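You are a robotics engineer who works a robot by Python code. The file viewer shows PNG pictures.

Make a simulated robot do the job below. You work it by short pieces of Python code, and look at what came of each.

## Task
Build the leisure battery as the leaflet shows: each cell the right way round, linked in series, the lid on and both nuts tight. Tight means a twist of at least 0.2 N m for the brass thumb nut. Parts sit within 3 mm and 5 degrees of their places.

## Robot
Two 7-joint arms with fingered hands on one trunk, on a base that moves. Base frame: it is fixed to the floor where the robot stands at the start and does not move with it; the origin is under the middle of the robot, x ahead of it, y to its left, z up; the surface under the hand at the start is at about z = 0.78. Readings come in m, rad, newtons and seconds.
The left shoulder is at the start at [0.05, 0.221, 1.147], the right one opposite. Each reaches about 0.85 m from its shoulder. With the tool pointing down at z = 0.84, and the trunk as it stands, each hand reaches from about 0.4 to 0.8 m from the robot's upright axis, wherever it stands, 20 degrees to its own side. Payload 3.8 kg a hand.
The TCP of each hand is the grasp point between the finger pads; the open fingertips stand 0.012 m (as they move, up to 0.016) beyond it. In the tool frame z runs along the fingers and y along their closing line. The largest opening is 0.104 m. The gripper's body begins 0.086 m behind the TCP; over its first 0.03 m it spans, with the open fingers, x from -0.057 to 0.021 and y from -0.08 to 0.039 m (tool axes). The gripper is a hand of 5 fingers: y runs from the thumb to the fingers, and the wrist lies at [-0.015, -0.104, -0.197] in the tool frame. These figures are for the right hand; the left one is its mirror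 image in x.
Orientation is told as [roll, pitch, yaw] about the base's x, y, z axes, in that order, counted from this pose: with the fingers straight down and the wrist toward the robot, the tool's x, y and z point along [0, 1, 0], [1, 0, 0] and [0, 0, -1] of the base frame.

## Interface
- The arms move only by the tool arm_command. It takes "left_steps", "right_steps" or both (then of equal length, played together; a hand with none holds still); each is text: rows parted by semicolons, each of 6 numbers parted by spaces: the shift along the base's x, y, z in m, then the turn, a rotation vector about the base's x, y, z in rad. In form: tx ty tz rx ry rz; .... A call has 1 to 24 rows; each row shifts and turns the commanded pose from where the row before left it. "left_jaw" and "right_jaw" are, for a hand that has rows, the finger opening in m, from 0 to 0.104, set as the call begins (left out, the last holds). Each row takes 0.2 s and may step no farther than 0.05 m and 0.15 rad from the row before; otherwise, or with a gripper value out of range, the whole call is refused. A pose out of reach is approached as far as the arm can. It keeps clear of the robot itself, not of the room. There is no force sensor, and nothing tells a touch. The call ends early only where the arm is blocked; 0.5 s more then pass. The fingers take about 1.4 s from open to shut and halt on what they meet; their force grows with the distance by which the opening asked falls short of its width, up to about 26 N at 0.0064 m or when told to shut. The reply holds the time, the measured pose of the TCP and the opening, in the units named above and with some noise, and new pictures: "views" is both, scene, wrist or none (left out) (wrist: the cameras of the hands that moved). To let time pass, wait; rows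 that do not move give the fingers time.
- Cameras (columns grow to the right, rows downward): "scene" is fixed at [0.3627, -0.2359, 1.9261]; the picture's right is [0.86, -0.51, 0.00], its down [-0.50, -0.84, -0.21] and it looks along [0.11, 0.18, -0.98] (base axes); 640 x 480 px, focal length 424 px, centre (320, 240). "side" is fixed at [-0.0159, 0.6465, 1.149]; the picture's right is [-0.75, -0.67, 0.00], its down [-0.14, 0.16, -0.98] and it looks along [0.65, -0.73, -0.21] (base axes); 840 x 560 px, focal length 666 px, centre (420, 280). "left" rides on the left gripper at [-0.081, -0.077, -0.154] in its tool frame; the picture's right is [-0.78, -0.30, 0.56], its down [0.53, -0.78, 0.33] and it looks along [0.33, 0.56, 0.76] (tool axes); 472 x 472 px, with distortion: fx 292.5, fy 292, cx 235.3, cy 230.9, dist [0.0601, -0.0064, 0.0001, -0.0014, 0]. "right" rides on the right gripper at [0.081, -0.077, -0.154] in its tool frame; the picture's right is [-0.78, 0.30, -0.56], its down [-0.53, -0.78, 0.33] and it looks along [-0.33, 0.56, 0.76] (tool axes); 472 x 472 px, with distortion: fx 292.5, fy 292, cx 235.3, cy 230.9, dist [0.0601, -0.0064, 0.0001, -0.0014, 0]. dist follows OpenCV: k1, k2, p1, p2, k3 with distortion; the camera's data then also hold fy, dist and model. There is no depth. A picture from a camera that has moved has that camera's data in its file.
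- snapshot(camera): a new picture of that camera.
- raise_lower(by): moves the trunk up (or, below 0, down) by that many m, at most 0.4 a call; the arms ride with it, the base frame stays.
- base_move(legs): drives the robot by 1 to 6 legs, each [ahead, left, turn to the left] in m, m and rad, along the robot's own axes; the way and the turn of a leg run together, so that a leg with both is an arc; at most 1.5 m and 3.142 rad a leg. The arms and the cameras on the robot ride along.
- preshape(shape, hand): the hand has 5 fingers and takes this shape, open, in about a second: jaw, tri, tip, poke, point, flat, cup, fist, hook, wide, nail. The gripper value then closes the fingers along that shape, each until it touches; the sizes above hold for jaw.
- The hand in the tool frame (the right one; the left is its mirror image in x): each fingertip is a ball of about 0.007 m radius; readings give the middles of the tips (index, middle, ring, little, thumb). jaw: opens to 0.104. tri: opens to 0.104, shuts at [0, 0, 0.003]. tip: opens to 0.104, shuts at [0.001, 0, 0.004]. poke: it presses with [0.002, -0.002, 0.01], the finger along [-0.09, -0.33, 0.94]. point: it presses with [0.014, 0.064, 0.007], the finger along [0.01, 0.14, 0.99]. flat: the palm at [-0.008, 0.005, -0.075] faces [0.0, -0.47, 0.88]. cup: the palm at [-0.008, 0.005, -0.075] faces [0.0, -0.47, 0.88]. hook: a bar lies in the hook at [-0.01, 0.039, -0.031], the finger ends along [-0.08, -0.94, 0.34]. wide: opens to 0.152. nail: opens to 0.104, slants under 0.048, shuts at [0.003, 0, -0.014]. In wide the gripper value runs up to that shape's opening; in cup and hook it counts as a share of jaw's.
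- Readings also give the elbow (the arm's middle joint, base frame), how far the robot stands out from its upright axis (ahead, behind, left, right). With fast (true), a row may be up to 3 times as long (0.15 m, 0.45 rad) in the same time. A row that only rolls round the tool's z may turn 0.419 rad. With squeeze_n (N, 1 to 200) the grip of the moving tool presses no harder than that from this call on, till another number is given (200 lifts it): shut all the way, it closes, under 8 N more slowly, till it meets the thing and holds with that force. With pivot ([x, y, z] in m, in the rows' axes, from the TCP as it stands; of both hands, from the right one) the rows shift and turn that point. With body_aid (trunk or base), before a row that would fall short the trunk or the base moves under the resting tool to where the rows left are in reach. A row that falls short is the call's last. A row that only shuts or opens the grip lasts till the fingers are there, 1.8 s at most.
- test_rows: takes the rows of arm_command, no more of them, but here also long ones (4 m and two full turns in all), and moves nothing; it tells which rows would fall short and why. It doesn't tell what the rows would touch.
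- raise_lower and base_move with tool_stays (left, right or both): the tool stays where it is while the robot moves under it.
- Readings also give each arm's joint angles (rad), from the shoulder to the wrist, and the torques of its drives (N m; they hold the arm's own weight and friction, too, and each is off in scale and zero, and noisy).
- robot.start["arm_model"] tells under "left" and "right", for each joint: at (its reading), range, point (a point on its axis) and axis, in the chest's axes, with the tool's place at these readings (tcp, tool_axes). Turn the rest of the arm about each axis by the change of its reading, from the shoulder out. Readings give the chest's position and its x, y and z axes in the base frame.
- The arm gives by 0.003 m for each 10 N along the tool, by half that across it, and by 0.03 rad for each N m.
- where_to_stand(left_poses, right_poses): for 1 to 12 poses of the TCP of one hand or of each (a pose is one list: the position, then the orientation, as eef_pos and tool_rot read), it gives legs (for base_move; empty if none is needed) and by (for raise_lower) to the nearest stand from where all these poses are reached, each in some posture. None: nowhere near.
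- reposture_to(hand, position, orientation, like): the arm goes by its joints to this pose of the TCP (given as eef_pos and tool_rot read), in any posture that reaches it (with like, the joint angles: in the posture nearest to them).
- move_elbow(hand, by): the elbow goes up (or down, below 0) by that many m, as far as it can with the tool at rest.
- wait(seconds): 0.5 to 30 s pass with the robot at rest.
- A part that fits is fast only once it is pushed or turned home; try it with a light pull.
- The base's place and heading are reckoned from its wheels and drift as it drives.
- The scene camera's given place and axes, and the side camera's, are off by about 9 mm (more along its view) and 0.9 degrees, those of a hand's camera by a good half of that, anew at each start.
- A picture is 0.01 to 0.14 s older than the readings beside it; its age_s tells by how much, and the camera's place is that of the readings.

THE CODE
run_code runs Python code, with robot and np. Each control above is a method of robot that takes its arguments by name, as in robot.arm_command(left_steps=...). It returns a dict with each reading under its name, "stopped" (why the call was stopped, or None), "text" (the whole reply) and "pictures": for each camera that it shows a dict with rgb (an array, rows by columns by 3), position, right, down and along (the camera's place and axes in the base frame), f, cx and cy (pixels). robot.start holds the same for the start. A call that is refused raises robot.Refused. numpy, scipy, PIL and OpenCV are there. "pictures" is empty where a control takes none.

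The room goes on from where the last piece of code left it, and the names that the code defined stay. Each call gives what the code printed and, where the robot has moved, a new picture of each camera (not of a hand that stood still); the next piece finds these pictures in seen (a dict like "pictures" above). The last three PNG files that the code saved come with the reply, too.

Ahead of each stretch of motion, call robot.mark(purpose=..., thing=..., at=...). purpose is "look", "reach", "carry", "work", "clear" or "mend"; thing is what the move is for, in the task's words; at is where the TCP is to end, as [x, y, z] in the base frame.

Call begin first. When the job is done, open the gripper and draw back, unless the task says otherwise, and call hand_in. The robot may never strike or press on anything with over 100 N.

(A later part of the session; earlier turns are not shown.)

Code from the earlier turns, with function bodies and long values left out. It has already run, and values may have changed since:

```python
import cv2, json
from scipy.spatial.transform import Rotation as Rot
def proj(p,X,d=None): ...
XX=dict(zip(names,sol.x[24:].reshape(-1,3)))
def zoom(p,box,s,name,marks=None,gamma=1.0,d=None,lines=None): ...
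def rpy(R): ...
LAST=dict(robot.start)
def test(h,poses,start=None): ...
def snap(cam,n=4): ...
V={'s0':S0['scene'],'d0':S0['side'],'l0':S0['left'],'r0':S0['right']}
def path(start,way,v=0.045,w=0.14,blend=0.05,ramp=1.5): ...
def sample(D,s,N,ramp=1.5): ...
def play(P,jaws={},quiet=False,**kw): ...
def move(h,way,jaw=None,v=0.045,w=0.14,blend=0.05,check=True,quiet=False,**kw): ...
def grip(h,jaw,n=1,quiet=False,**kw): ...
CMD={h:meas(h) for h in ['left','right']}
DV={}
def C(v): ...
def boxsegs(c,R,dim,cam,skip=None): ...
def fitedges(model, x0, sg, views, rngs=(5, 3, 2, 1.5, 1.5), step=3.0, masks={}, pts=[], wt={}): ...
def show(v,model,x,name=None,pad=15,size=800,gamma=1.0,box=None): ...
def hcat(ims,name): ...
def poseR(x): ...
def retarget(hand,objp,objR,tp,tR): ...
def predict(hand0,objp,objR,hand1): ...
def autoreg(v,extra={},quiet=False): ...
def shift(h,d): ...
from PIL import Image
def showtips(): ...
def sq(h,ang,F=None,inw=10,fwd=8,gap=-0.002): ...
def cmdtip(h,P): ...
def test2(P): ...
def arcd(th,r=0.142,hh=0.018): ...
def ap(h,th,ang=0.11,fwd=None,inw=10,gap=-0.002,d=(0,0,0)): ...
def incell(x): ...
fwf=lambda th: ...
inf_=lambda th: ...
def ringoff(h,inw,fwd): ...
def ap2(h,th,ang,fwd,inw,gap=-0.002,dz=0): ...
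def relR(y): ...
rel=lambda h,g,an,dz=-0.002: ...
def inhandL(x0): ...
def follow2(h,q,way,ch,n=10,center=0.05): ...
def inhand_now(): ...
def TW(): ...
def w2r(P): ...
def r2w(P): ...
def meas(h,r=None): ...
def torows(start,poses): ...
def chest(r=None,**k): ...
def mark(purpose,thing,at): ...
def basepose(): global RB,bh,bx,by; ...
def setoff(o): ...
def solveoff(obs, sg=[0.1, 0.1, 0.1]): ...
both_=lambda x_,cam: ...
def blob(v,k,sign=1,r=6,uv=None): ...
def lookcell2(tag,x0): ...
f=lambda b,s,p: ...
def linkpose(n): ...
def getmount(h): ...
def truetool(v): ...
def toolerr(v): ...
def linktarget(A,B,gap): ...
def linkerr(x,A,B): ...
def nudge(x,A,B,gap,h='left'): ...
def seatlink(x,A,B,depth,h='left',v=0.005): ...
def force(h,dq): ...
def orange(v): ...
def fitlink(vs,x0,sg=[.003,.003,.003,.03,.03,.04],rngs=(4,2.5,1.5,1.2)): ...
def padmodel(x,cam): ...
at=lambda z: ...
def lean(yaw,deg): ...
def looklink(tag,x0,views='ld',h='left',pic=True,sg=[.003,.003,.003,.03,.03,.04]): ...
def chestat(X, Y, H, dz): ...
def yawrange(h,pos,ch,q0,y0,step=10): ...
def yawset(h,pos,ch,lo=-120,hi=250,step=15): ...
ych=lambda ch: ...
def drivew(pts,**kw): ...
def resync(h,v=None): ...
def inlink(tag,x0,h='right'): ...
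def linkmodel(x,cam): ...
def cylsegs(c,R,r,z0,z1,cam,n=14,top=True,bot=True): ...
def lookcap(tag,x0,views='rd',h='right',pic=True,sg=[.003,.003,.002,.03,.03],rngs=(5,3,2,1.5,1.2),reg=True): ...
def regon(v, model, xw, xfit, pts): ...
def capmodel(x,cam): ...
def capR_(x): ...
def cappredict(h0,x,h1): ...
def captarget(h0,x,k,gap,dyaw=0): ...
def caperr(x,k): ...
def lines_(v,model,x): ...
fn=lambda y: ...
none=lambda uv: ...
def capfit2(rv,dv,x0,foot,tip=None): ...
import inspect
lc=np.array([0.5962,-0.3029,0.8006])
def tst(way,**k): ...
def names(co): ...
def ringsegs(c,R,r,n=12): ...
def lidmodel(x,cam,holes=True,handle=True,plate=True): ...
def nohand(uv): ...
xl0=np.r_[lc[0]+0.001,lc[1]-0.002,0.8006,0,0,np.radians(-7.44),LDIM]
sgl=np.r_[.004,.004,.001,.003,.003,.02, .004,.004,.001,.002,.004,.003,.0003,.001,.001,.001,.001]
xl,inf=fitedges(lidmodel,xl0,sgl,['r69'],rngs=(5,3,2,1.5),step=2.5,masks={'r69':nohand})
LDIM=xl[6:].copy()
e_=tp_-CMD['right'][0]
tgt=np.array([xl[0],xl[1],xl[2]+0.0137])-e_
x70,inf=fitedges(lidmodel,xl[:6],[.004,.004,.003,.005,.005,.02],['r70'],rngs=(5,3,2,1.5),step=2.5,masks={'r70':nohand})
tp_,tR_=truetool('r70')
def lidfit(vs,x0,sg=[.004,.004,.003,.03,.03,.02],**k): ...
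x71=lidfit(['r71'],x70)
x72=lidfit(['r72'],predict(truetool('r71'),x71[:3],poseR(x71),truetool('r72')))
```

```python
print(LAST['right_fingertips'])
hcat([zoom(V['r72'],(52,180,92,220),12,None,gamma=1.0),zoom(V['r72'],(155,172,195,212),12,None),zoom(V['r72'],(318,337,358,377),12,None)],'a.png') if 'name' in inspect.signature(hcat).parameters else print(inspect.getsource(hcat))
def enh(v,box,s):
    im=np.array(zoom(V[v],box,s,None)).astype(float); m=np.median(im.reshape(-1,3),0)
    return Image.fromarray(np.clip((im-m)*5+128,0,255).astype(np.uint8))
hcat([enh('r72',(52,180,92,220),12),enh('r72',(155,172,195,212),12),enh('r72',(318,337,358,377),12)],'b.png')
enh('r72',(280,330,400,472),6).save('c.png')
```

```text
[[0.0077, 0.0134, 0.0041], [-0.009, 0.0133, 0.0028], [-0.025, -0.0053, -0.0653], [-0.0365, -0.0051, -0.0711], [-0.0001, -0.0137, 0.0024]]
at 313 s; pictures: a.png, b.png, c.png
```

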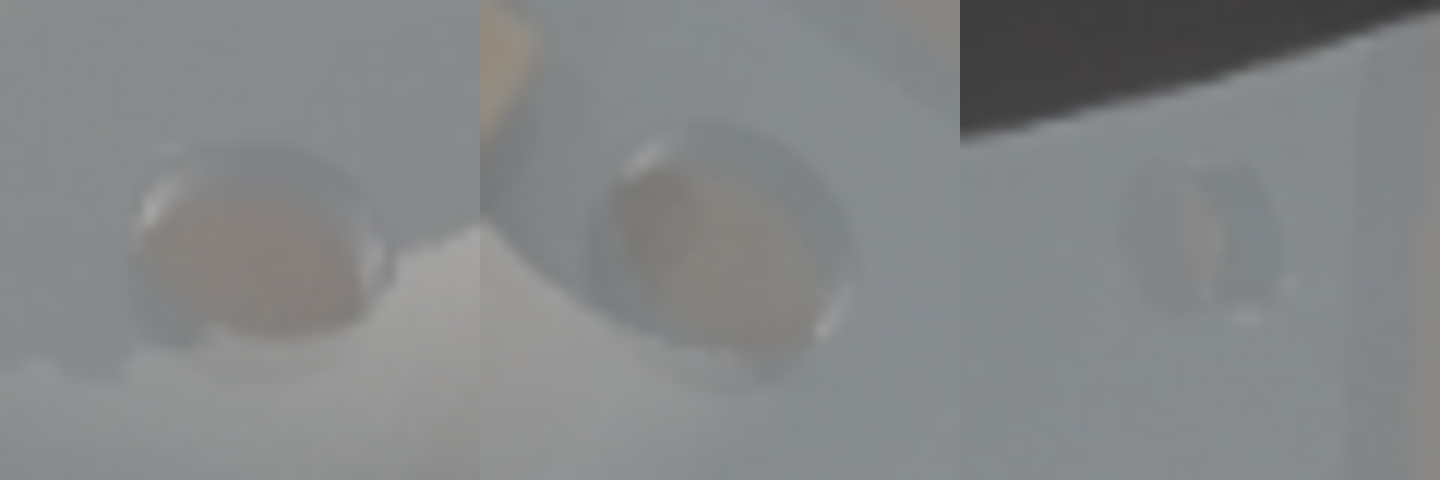

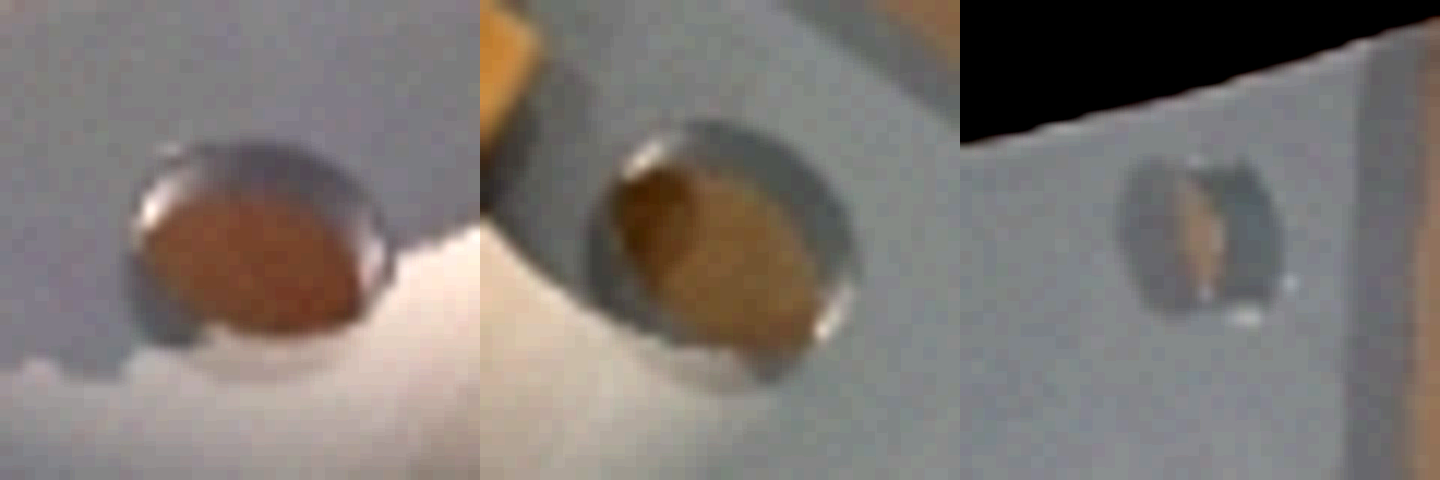

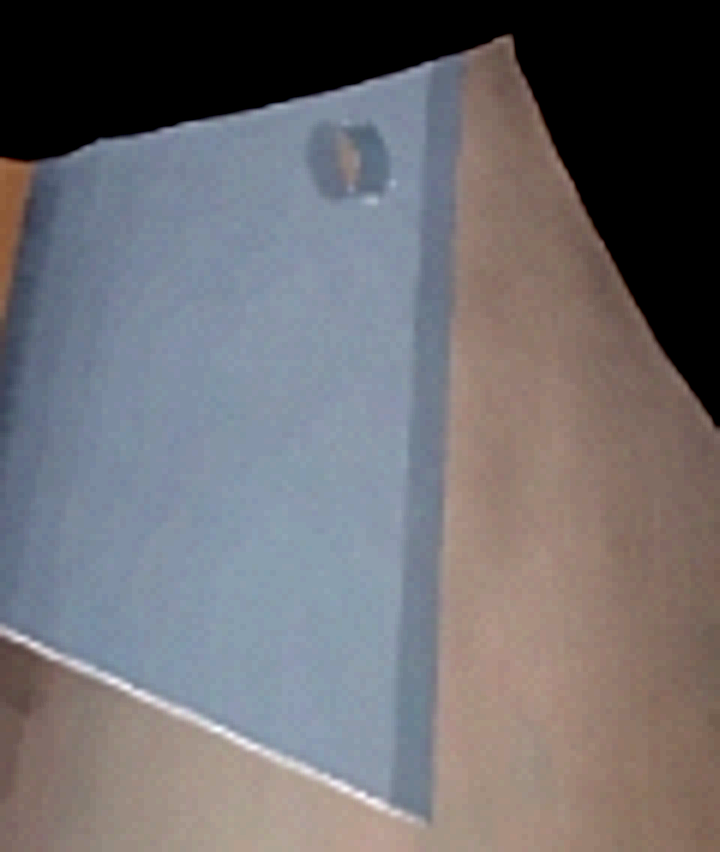

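```python
def lidmodel(x,cam,holes=True,handle=True,plate=True):
    d=x[6:] if len(x)>6 else LDIM; R=poseR(x); S=[]; e=R.T@(np.array(cam)-x[:3])
    if plate:
        hx,hy=d[0]/2,d[1]/2
        for A,B,dist in [((-hx,-hy),(-hx,hy),-e[0]-hx),((hx,-hy),(hx,hy),e[0]-hx),((-hx,-hy),(hx,-hy),-e[1]-hy),((-hx,hy),(hx,hy),e[1]-hy)]:
            wide=abs(dist)/np.linalg.norm(e)>0.3
            S.append((x[:3]+R@[*A,0],x[:3]+R@[*B,0],wide or dist<0)); S.append((x[:3]+R@[*A,-d[2]],x[:3]+R@[*B,-d[2]],wide or dist>0))
    if handle: S+=boxsegs(x[:3]+R@[0,0,d[5]/2],R,d[3:6],cam,skip=lambda A,B:(A[2]>0 and B[2]>0 and (min(A[0],B[0])>0 or max(A[1],B[1])<0)) or (A[2]!=B[2] and A[0]>0 and A[1]<0))
    if holes:
        for c,r_ in [((0,d[6]),d[7]),((0,-d[6]),d[7]),((-d[8],d[9]),d[10]),((-d[8],-d[9]),d[10])]:
            for z in(0,-d[2]): S+=ringsegs(x[:3]+R@[*c,z],R,r_,10)
    return S
def boosted(v,g=3):
    p=dict(V[v]); p['rgb']=np.clip((p['rgb'].astype(float)-135)*g+128,0,255).astype(np.uint8); V[v+'e']=p
    if v in DV: DV[v+'e']=DV[v]
    else: DV.pop(v+'e',None)
    return v+'e'
def nohand(uv):
    poly=np.array([[226,262],[250,215],[262,205],[320,175],[472,250],[472,472],[400,410],[364,338],[325,352],[278,358],[232,335],[218,315],[222,293],[262,295],[275,280]],np.float32)
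    return np.array([cv2.pointPolygonTest(poly,(float(u),float(v)),False)<0 for u,v in uv])
hole=lambda k:(lambda y:y[:3]+poseR(y)@{'L':[0,(y[6:] if len(y)>6 else LDIM)[6],-(y[6:] if len(y)>6 else LDIM)[2]/2],'R':[0,-(y[6:] if len(y)>6 else LDIM)[6],-(y[6:] if len(y)>6 else LDIM)[2]/2]}[k])
ve=boosted('r72')
d0=LDIM.copy(); d0[2]=0.006; d0[6]=0.1122; d0[7]=0.005
pts=[(ve,hole('R'),np.array([73.7,201.8])),(ve,hole('L'),np.array([338.0,357.0]))]*4
xa,inf=fitedges(lidmodel,np.r_[x72,d0],np.r_[.004,.004,.003,.03,.03,.02, .004,.004,.002,.002,.004,.003,.00005,.001,.001,.001,.001],[ve],rngs=(3,2,1.5,1.2),step=2.5,masks={ve:nohand},pts=pts)
tp_,tR_=truetool('r72'); print(xa.round(4),np.degrees(xa[3:6]),inf['n'],tR_.T@(xa[:3]-tp_))
show(ve,lidmodel,xa,'a.png',box=(0,100,400,472),size=1200)
```

```text
[ 0.5983 -0.3036  0.8295  0.02   -0.0211 -0.1276  0.1325  0.2606  0.0056  0.0156  0.0584  0.0202  0.1122  0.0052  0.0451  0.0662  0.0078] [ 1.1488 -1.2098 -7.3106] {'r72e': (364, 347, 0.11)} [-0.0011  0.      0.0155]
at 313 s; pictures: a.png
```

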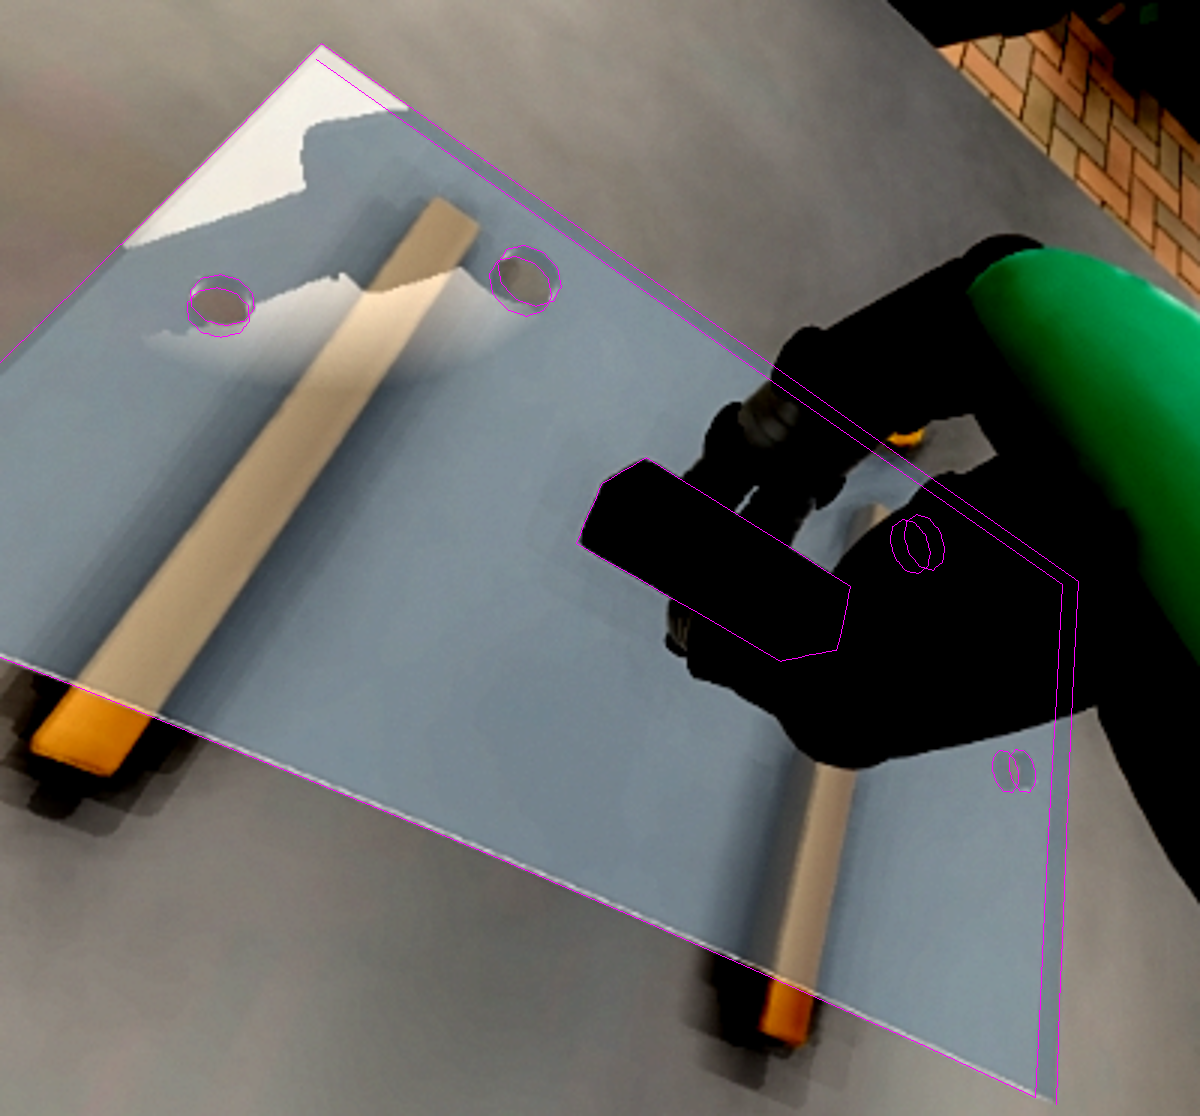

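```python
LDIM=xa[6:].copy(); LDIM[2]=0.0058
x72=xa[:6].copy()
PM=(XX['pLt']+XX['pRt'])/2; dP=XX['pLt']-XX['pRt']; THP=np.arctan2(dP[1],dP[0])-np.pi/2
print(PM,np.degrees(THP))
RL_=Rot.from_euler('z',THP).as_matrix()
hp,hR=retarget(truetool('r72'),x72[:3],poseR(x72),PM+[0,0,0.0058+0.006],RL_)
print(hp,np.degrees(rpy(hR)))
way=[([0.585,-0.29,0.93],hR),([0.54,-0.23,1.04],hR),([hp[0],hp[1],1.04],hR),(hp,hR)]
D_,s_,N_=path(CMD['right'],way,0.035,0.14,0.05); P_=sample(D_,s_,N_); print(N_,test('right',P_).split('\n')[0]); print(np.array([p[0] for p in P_]).round(3))
```

```text
[0.4689 0.0453 1.0016] -7.033106058630726
[0.4691 0.0445 1.0289] [  1.4441  -0.8776 173.0328]
16 every row is in reach
[[ 0.596 -0.301  0.857]
 [ 0.592 -0.296  0.888]
 [ 0.585 -0.289  0.921]
 [ 0.575 -0.277  0.952]
 [ 0.564 -0.262  0.981]
 [ 0.553 -0.246  1.009]
 [ 0.541 -0.222  1.03 ]
 [ 0.53  -0.191  1.04 ]
 [ 0.521 -0.158  1.04 ]
 [ 0.513 -0.124  1.04 ]
 [ 0.504 -0.091  1.04 ]
 [ 0.495 -0.057  1.04 ]
 [ 0.487 -0.024  1.04 ]
 [ 0.478  0.009  1.04 ]
 [ 0.47   0.04   1.037]
 [ 0.469  0.045  1.029]]
at 313 s; pictures: scene, side
```

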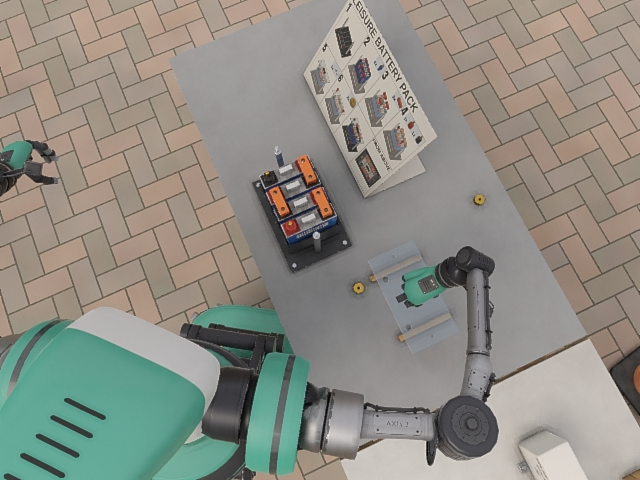

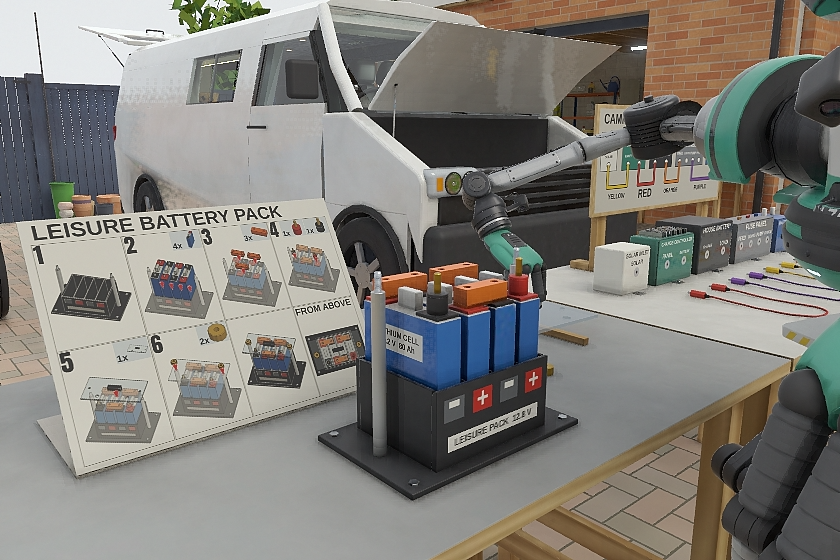

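```python
hp2=hp+[0,0,0.002]
mark('carry','lid',[hp[0],hp[1],1.0])
r=move('right',[([0.585,-0.29,0.93],hR),([0.54,-0.23,1.045],hR),([hp[0],hp[1],1.045],hR),(hp2,hR)],v=0.035)
V['r73']=snap('right',8); V['d73']=snap('side',8)
autoreg('r73'); toolerr('r73')
ve=boosted('r73',2)
x73=lidfit([ve],predict(truetool('r72'),x72[:3],poseR(x72),truetool('r73')),sg=[.002,.002,.002,.02,.02,.01],rngs=(3,2,1.5,1.2))
show('r73',lidmodel,x73,'a.png',box=(0,100,400,472),size=1200)
show('d73',lidmodel,x73,'b.png',size=1200)
```

```text
t 316.4 rows 16
right pos [0.4689 0.0427 1.0301] rpy [  1.38  -0.57 173.12] err mm [-0.2 -1.8 -0.8] deg [ 0.03 -0.31  0.08] w 0.0104 
   q [1.52, 0.637, -1.016, 1.321, 1.991, -1.881, -1.311] tq [19.09, 2.32, 9.43, 2.41, 1.6, 0.13, 0.17] elbow [0.5453, -0.2062, 1.1114]
r73 reg [ 0.7  0.7 -0.1  1.1 -1.4 -0.2] {'h3': 0.1, 'h1': 0.0, 'h2': 0.1}
r73 true-cmd mm [ 0.9 -0.7 -0. ] deg [ 0.03 -0.2   0.2 ]
r73e [0.47   0.0452 1.0152] [ 0.25 -0.25 -6.55] {'r73e': (335, 285, 0.16)} lid in hand [-1.8 -0.1 15.7]
at 316 s; pictures: scene, right, side, a.png, b.png
```

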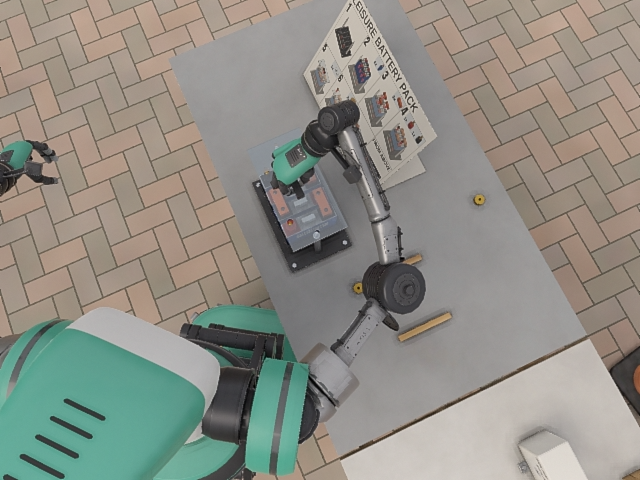

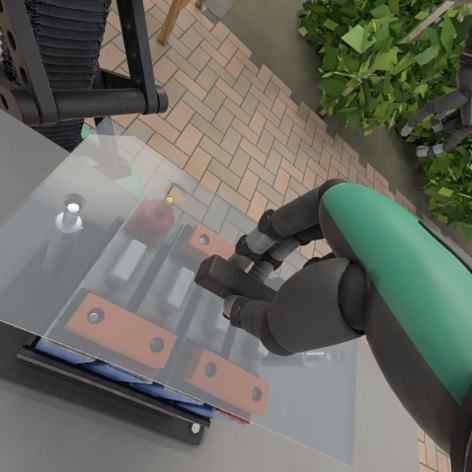

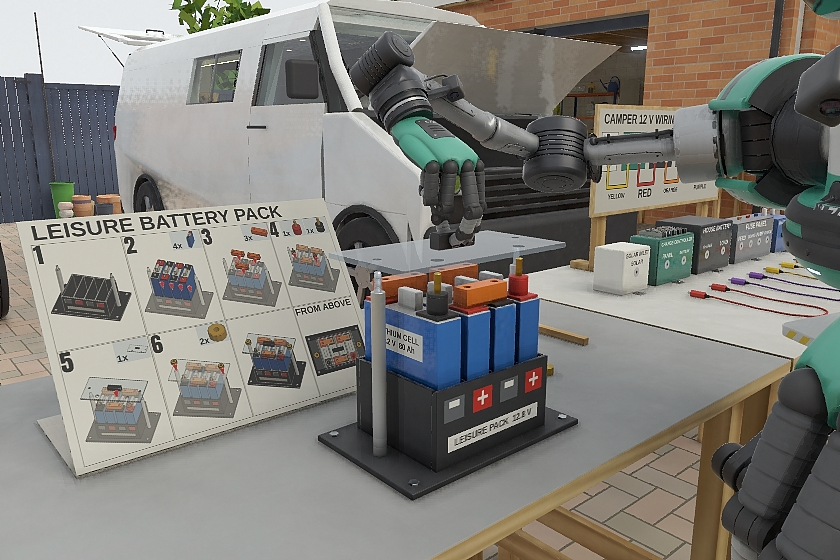

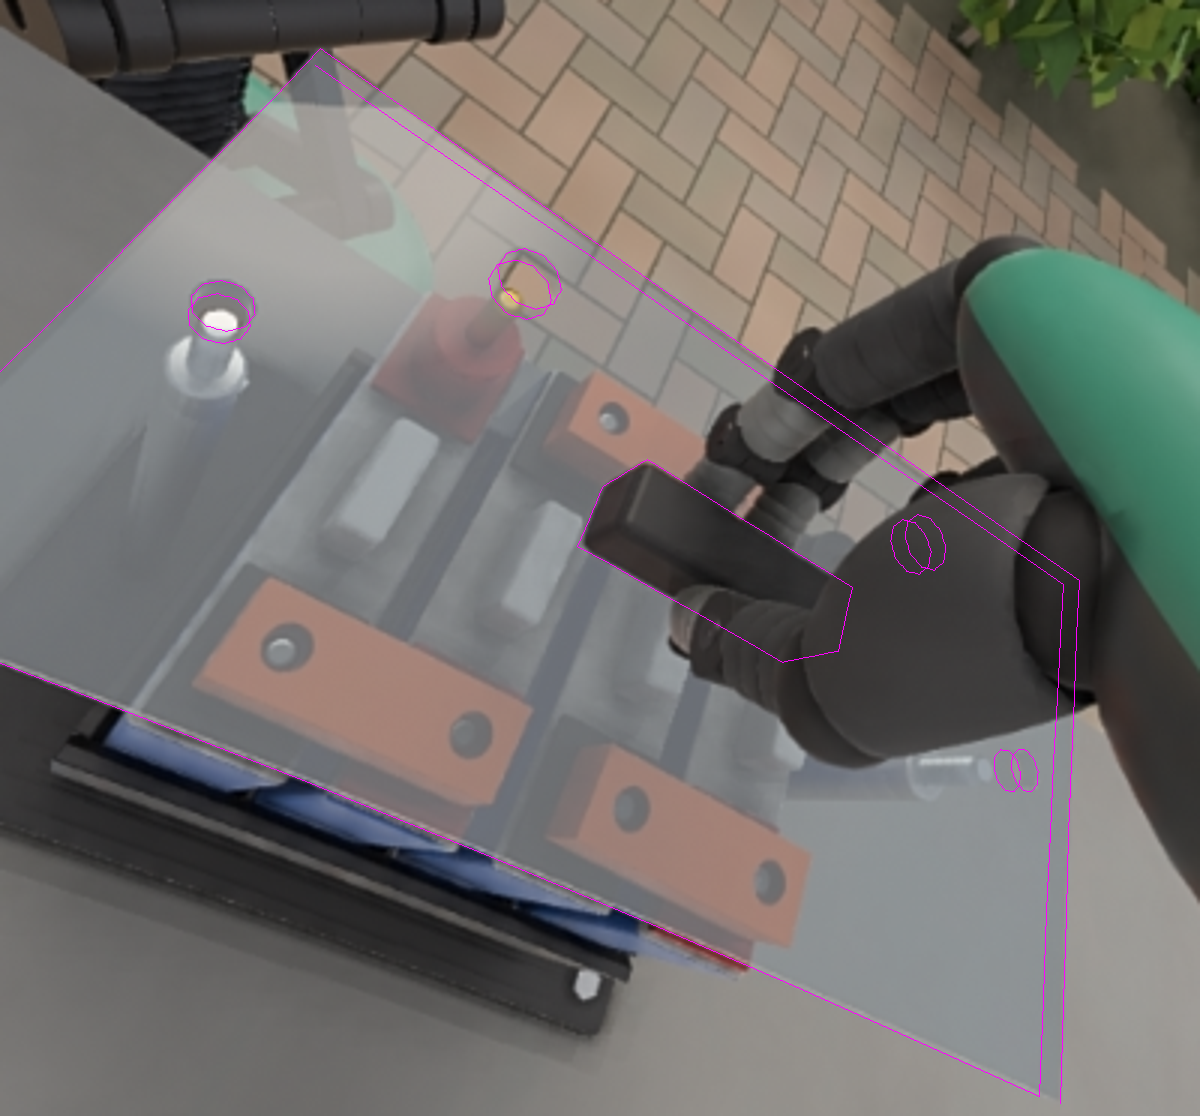

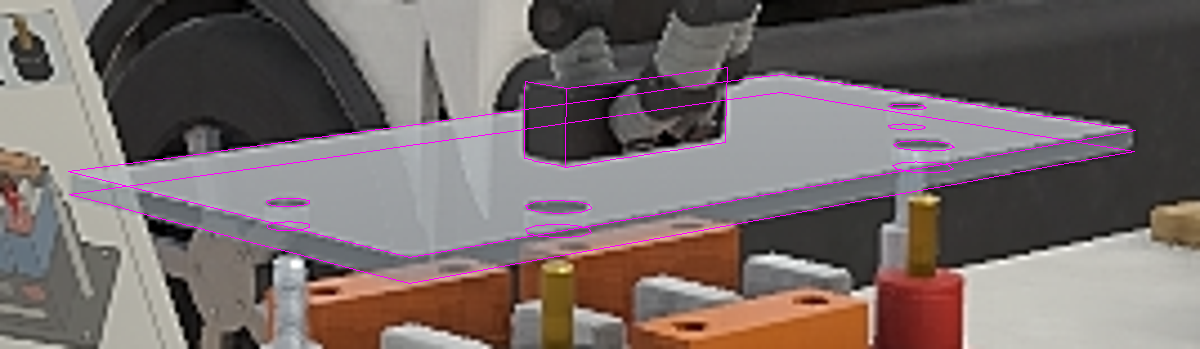

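```python
def postmodel(x,cam):
    I=np.eye(3); return cylsegs(x[:3],I,0.004,-0.021,-0.001,cam,n=8,bot=False,top=False)+ringsegs(x[:3],I,0.003,8)+[(a,b,v) for a,b,v in cylsegs(x[:3],I,0.008,-0.06,-0.0228,cam,n=12,bot=False)]
ims=[]
for v,k,hw in [('r73','pRt',22),('r73','pLt',22),('d73','pLt',18),('d73','pRt',18)]:
    u=proj(C(v),XX[k])[0]; b=(int(u[0]-hw),int(u[1]-hw),int(u[0]+hw),int(u[1]+hw)); print(v,k,u,b)
    p_=C(v); L_=[proj(p_,np.linspace(A_,B_,4)) for A_,B_,vis in postmodel(XX[k],p_['position']) if vis]
    ims.append((zoom(V[v],b,600/(2*hw),None,marks=[u]),zoom(V[v],b,600/(2*hw),None,lines=L_)))
hcat([ims[0][0],ims[0][1]],'a.png'); hcat([ims[1][0],ims[1][1]],'b.png'); hcat([ims[2][0],ims[3][0]],'c.png')
def liderr(x):
    R=poseR(x); o={}
    for k,s in(('pLt',1),('pRt',-1)): o[k]=(RL_.T@(x[:3]+R@[0,s*LDIM[6],-LDIM[2]]-XX[k])*1000).round(1)
    print('hole bottom - post top, mm',o); return o
liderr(x73)
xb,inf=fitedges(lidmodel,x73,[.002,.002,.002,.02,.02,.01],[ve,'d73'],rngs=(2,1.5,1.2),step=2.5,masks={ve:nohand}); print(inf['n']); liderr(xb)
```

```text
r73 pRt [ 73.3937 208.5046] (51, 186, 95, 230)
r73 pLt [327.8594 356.7485] (305, 334, 349, 378)
d73 pLt [377.6412 272.0864] (359, 254, 395, 290)
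d73 pRt [516.6572 248.1709] (498, 230, 534, 266)
hole bottom - post top, mm {'pLt': array([0.2, 0. , 8.3]), 'pRt': array([2.1, 0.2, 7.3])}
{'r73e': (335, 284, 0.21), 'd73': (394, 340, 0.17)}
hole bottom - post top, mm {'pLt': array([0.2, 0.2, 8.1]), 'pRt': array([2.2, 0.4, 7.8])}
at 316 s; pictures: a.png, b.png, c.png
```

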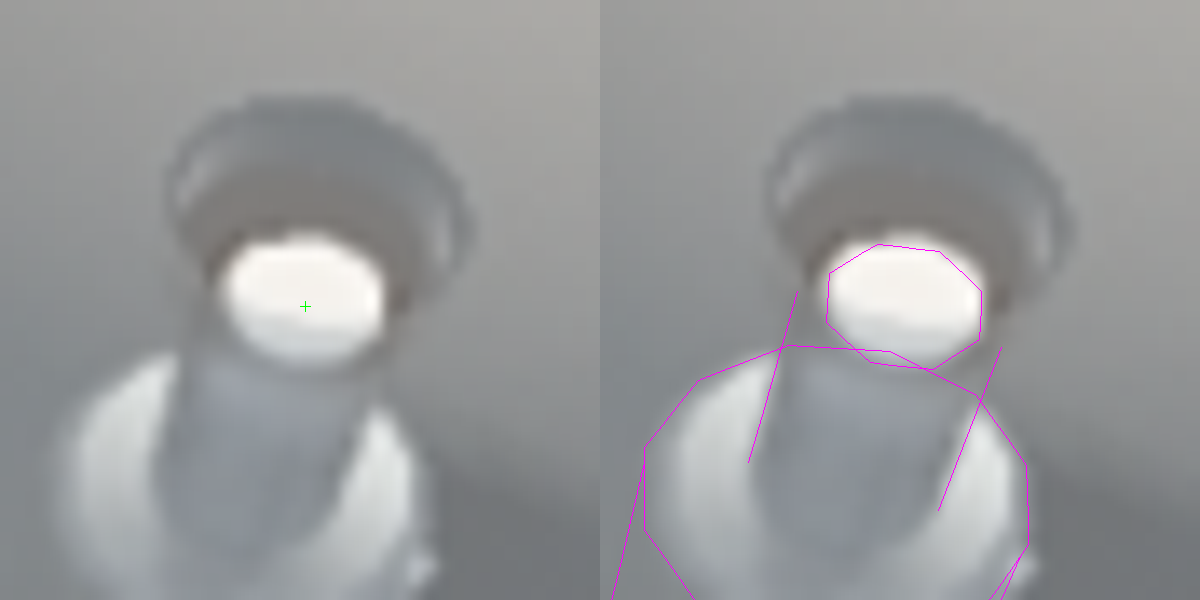

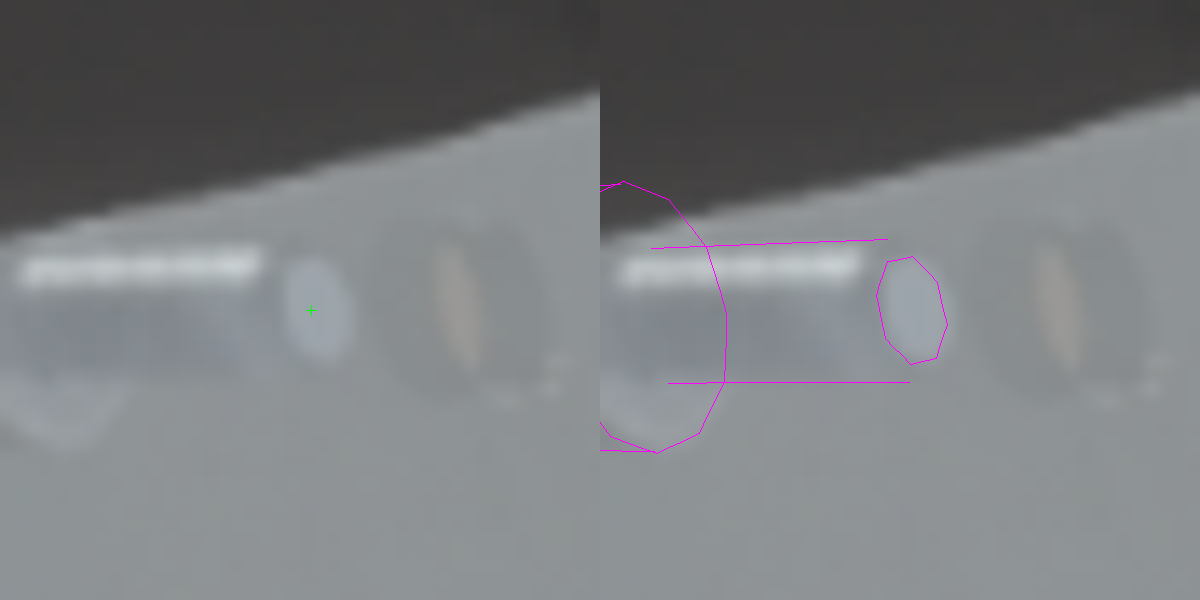

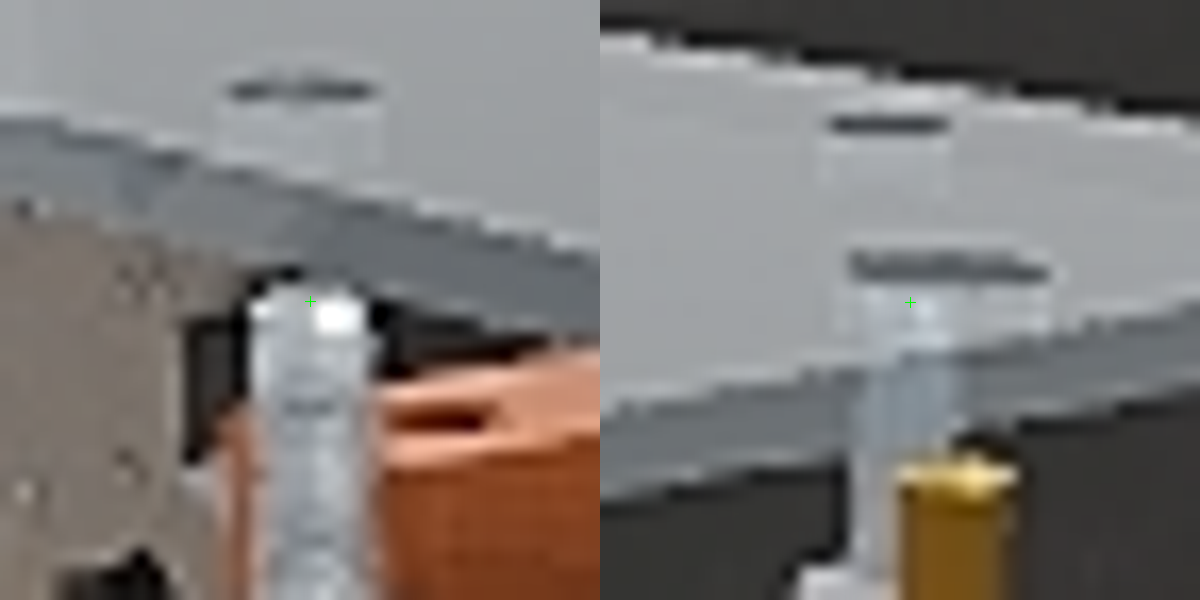

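```python
autoreg('r73',{'pRt':np.array([73.3,208.0]),'pLt':np.array([328.3,356.8])}); ve=boosted('r73',2)
xb,inf=fitedges(lidmodel,xb,[.002,.002,.002,.02,.02,.01],[ve,'d73'],rngs=(2,1.5,1.2),step=2.5,masks={ve:nohand}); liderr(xb); x73=xb
hp,hR=retarget(CMD['right'],x73[:3],poseR(x73),PM+[0,0,LDIM[2]+0.002],RL_)
print(hp-CMD['right'][0])
r=play({'right':[(hp+[0,0,0.002],hR),(hp,hR)]})
V['r74']=snap('right',8); V['d74']=snap('side',8)
def postblob(v,k,hw=7):
    u=proj(C(v),XX[k])[0]; return u
autoreg('r74'); toolerr('r74'); ve=boosted('r74',2)
x74,inf=fitedges(lidmodel,predict(truetool('r73'),x73[:3],poseR(x73),truetool('r74')),[.002,.002,.002,.02,.02,.01],[ve,'d74'],rngs=(2,1.5,1.2),step=2.5,masks={ve:nohand}); print(inf['n']); liderr(x74)
def posts(rv,dv,x):
    ims=[]
    for v,k,hw in [(rv,'pRt',20),(rv,'pLt',20),(dv,'pLt',18),(dv,'pRt',18)]:
        u=proj(C(v),XX[k])[0]; b=(int(u[0]-hw),int(u[1]-hw),int(u[0]+hw),int(u[1]+hw)); hb=x[:3]+poseR(x)@[0,LDIM[6]*(1 if k=='pLt' else -1),-LDIM[2]]
        ims.append(zoom(V[v],b,600/(2*hw),None,marks=[u]))
    hcat(ims[:2],'a.png'); hcat(ims[2:],'b.png')
posts('r74','d74',x74)
```

```text
r73 reg [ 0.5  0.8 -0.5  1.1 -2.1  0.3] {'h3': 0.1, 'h1': 0.1, 'h2': 0.1, 'pRt': 0.1, 'pLt': 0.2}
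hole bottom - post top, mm {'pLt': array([0.1, 0.4, 7.9]), 'pRt': array([2.1, 0.5, 7.8])}
[-0.0012 -0.0003 -0.0059]
t 317.0 rows 2
right pos [0.4687 0.0423 1.0231] rpy [  1.43  -0.57 172.77] err mm [ 0.8 -1.9 -2. ] deg [ 0.02 -0.36  0.25] w 0.0104 
   q [1.506, 0.648, -1.016, 1.339, 1.986, -1.866, -1.306] tq [19.06, 2.27, 9.47, 2.38, 1.76, 0.06, 0.13] elbow [0.5443, -0.2118, 1.1108]
r74 reg [-0.3  2.1  0.4  3.4  0.9  0.5] {'h3': 0.1, 'h1': 0.0, 'h2': 0.1}
r74 true-cmd mm [ 0.6 -0.7  0.4] deg [ 0.11 -0.28  0.19]
{'r74e': (337, 290, 0.22), 'd74': (390, 331, 0.2)}
hole bottom - post top, mm {'pLt': array([-0.3, -0.2,  2.6]), 'pRt': array([-0.2, -0. ,  2.1])}
at 317 s; pictures: scene, right, side, a.png, b.png
```

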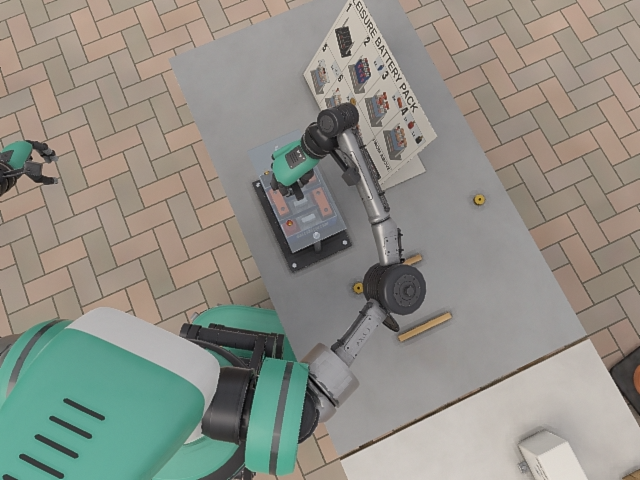

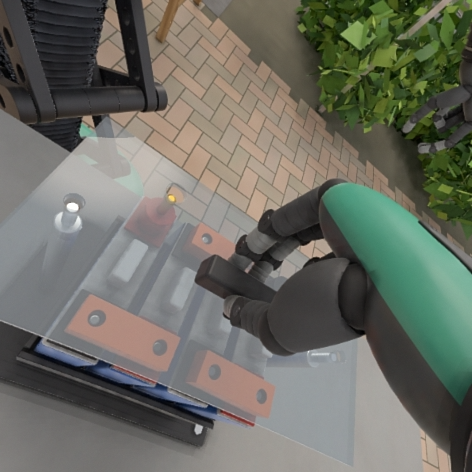

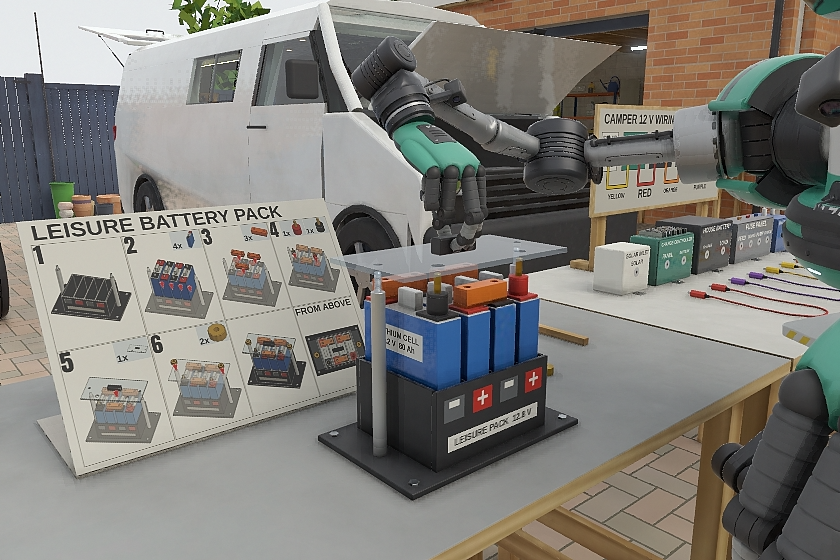

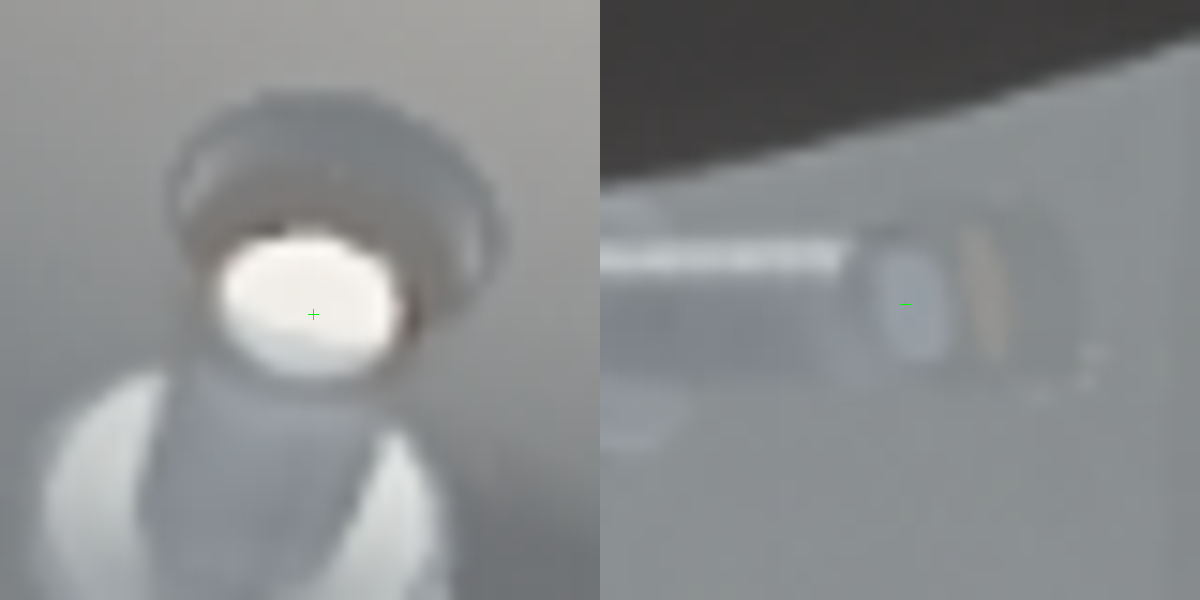

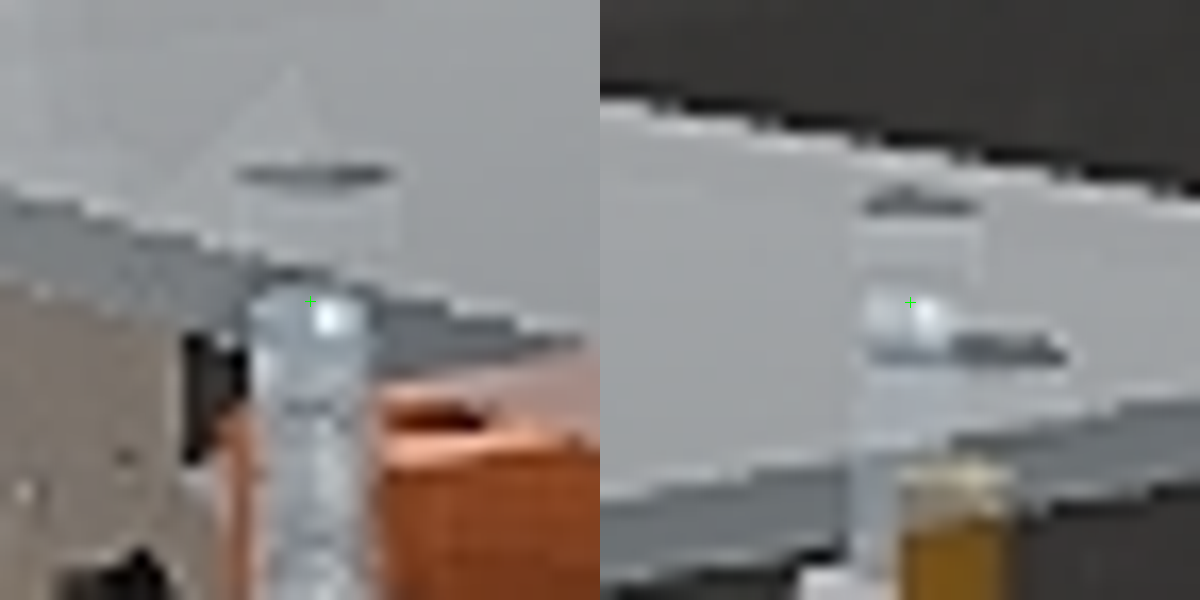

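```python
tq0=np.array(LAST['right_joint torques'])
c0_=CMD['right']
r=play({'right':[(c0_[0]+[0.0002,0.0001,-d],c0_[1]) for d in (0.003,0.007,0.011)]})
V['r75']=snap('right',4); V['d75']=snap('side',4)
autoreg('r75'); ve=boosted('r75',2)
x75,inf=fitedges(lidmodel,predict(truetool('r74'),x74[:3],poseR(x74),truetool('r75')),[.002,.002,.003,.03,.03,.01],[ve,'d75'],rngs=(4,2,1.5,1.2),step=2.5,masks={ve:nohand}); print(inf['n']); o=liderr(x75)
print('F',force('right',np.array(LAST['right_joint torques'])-tq0))
if max(o['pLt'][2],o['pRt'][2])<-6.5:
    rem=-(22.4+ (o['pLt'][2]+o['pRt'][2])/2)/1000
    c0_=CMD['right']; print('rem',rem)
    r=play({'right':[(c0_[0]+[0,0,rem*t],c0_[1]) for t in (0.35,0.7,0.92,1.05)]})
    V['r76']=snap('right',6); V['d76']=snap('side',6)
    autoreg('r76'); ve=boosted('r76',2)
    x76,inf=fitedges(lidmodel,predict(truetool('r75'),x75[:3],poseR(x75),truetool('r76')),[.002,.002,.003,.03,.03,.01],[ve,'d76'],rngs=(4,2,1.5,1.2),step=2.5,masks={ve:nohand}); print(inf['n']); o=liderr(x76)
    print('F',force('right',np.array(LAST['right_joint torques'])-tq0))
    zoom(V['d76'],(320,230,590,330),5,'a.png')
```

```text
t 318.1 rows 3
right pos [0.4691 0.0418 1.0125] rpy [  1.43  -0.63 172.77] err mm [ 1.  -2.5 -1.6] deg [ 0.02 -0.3   0.25] w 0.0104 
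   q [1.506, 0.663, -1.051, 1.347, 1.997, -1.836, -1.325] tq [18.91, 2.11, 9.51, 2.38, 1.59, 0.06, 0.14] elbow [0.5456, -0.2128, 1.1078]
r75 reg [ 0.2  0.1  0.6  1.7 -0.4  0.4] {'h3': 0.1, 'h1': 0.1, 'h2': 0.0}
{'r75e': (332, 295, 0.18), 'd75': (378, 322, 0.16)}
hole bottom - post top, mm {'pLt': array([-0.2, -0.2, -8.8]), 'pRt': array([-0.2, -0. , -9.4])}
F [ 0.1  0.2 -0.4]
rem -0.013299999999999998
t 319.2 rows 4
right pos [0.4677 0.0439 0.9999] rpy [  1.43  -0.57 172.77] err mm [-0.4 -0.4 -0.2] deg [ 0.02 -0.36  0.25] w 0.0105 
   q [1.484, 0.665, -1.054, 1.354, 1.983, -1.82, -1.337] tq [19.05, 2.1, 9.14, 2.19, 1.66, -0.03, 0.12] elbow [0.5466, -0.2161, 1.1015]
r76 reg [ 0.2  0.7  0.3  1.6 -0.4 -0.4] {'h3': 0.0, 'h1': 0.0, 'h2': 0.0}
{'r76e': (315, 281, 0.21), 'd76': (393, 323, 0.21)}
hole bottom - post top, mm {'pLt': array([ -0.9,   0.4, -21.3]), 'pRt': array([ -0.2,   0.6, -21.4])}
F [ 0.  -0.2 -0.4]
at 319 s; pictures: scene, right, side, a.png
```

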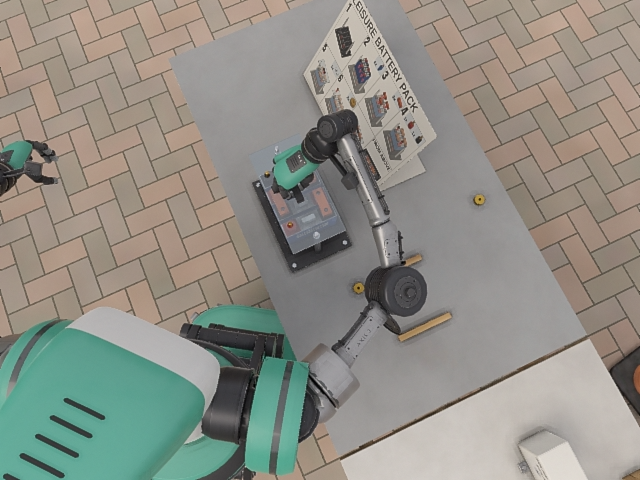

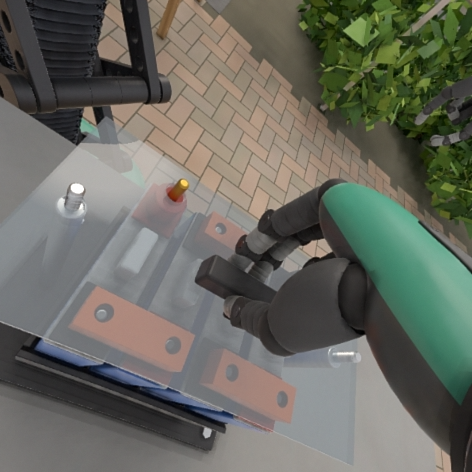

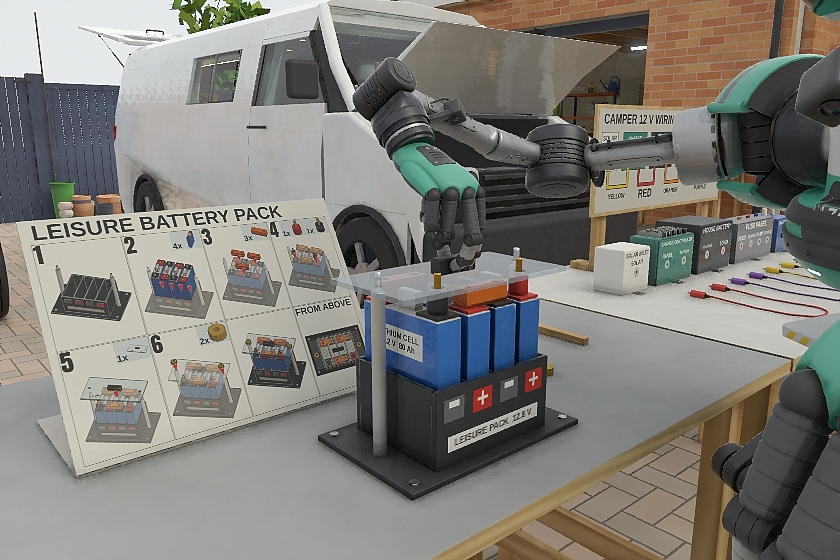

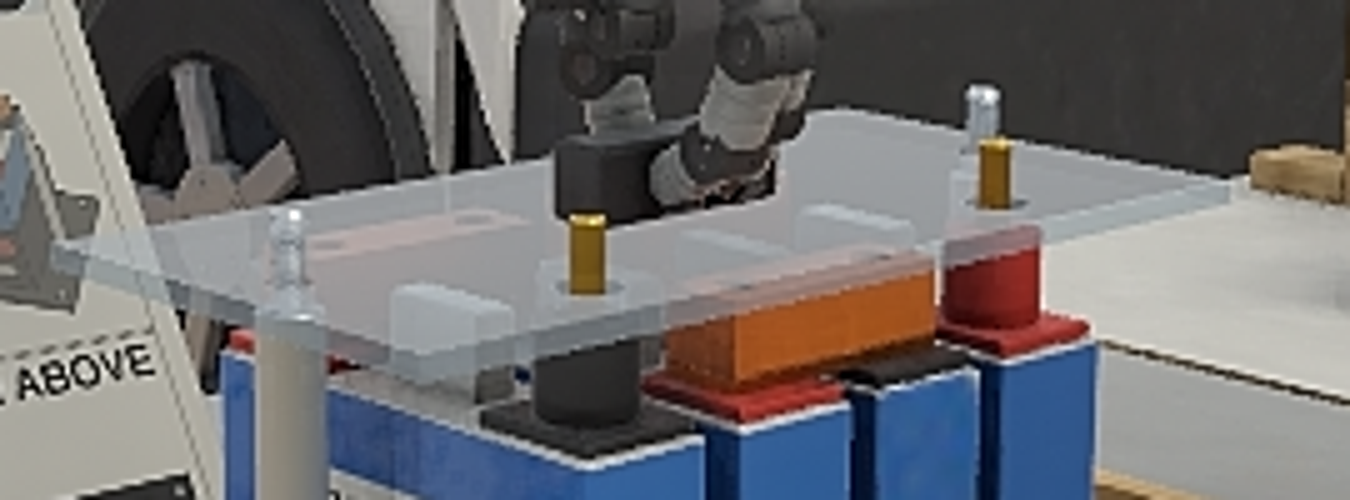

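```python
c0_=CMD['right']
mark('work','lid',c0_[0]+[0,0,-0.0035])
r=play({'right':[(c0_[0]+[0.0002,-0.0003,-d],c0_[1]) for d in (0.002,0.0035)]})
print('F',force('right',np.array(LAST['right_joint torques'])-tq0))
V['r77']=snap('right',6); V['d77']=snap('side',6)
autoreg('r77'); ve=boosted('r77',2)
x77,inf=fitedges(lidmodel,x76,[.002,.002,.003,.03,.03,.01],[ve,'d77'],rngs=(3,2,1.5,1.2),step=2.5,masks={ve:nohand}); print(x77,inf['n']); o=liderr(x77)
print(LAST["right joints allow a turn about the tool's z of"])
```

```text
t 319.7 rows 2
right pos [0.4674 0.0436 0.9995] rpy [  1.32  -0.63 172.66] err mm [-0.9 -0.4  2.9] deg [ 0.14 -0.31  0.13] w 0.0109 
   q [1.48, 0.667, -1.052, 1.358, 1.983, -1.817, -1.339] tq [15.33, 2.2, 6.97, 2.57, 1.0, -0.15, 0.11] elbow [0.5474, -0.2161, 1.1036]
F [-0.9 -0.7 -7.9]
r77 reg [ 0.   0.2 -0.3 -0.3 -0.1  0.3] {'h3': 0.1, 'h1': 0.0, 'h2': 0.1}
[ 0.4681  0.0455  0.9862  0.0004  0.0009 -0.1142] {'r77e': (315, 247, 0.27), 'd77': (388, 334, 0.21)}
hole bottom - post top, mm {'pLt': array([ -1.8,   0.1, -21.3]), 'pRt': array([  0.1,   0.2, -21.3])}
[4.538, -1.571]
at 320 s; pictures: scene, side
```

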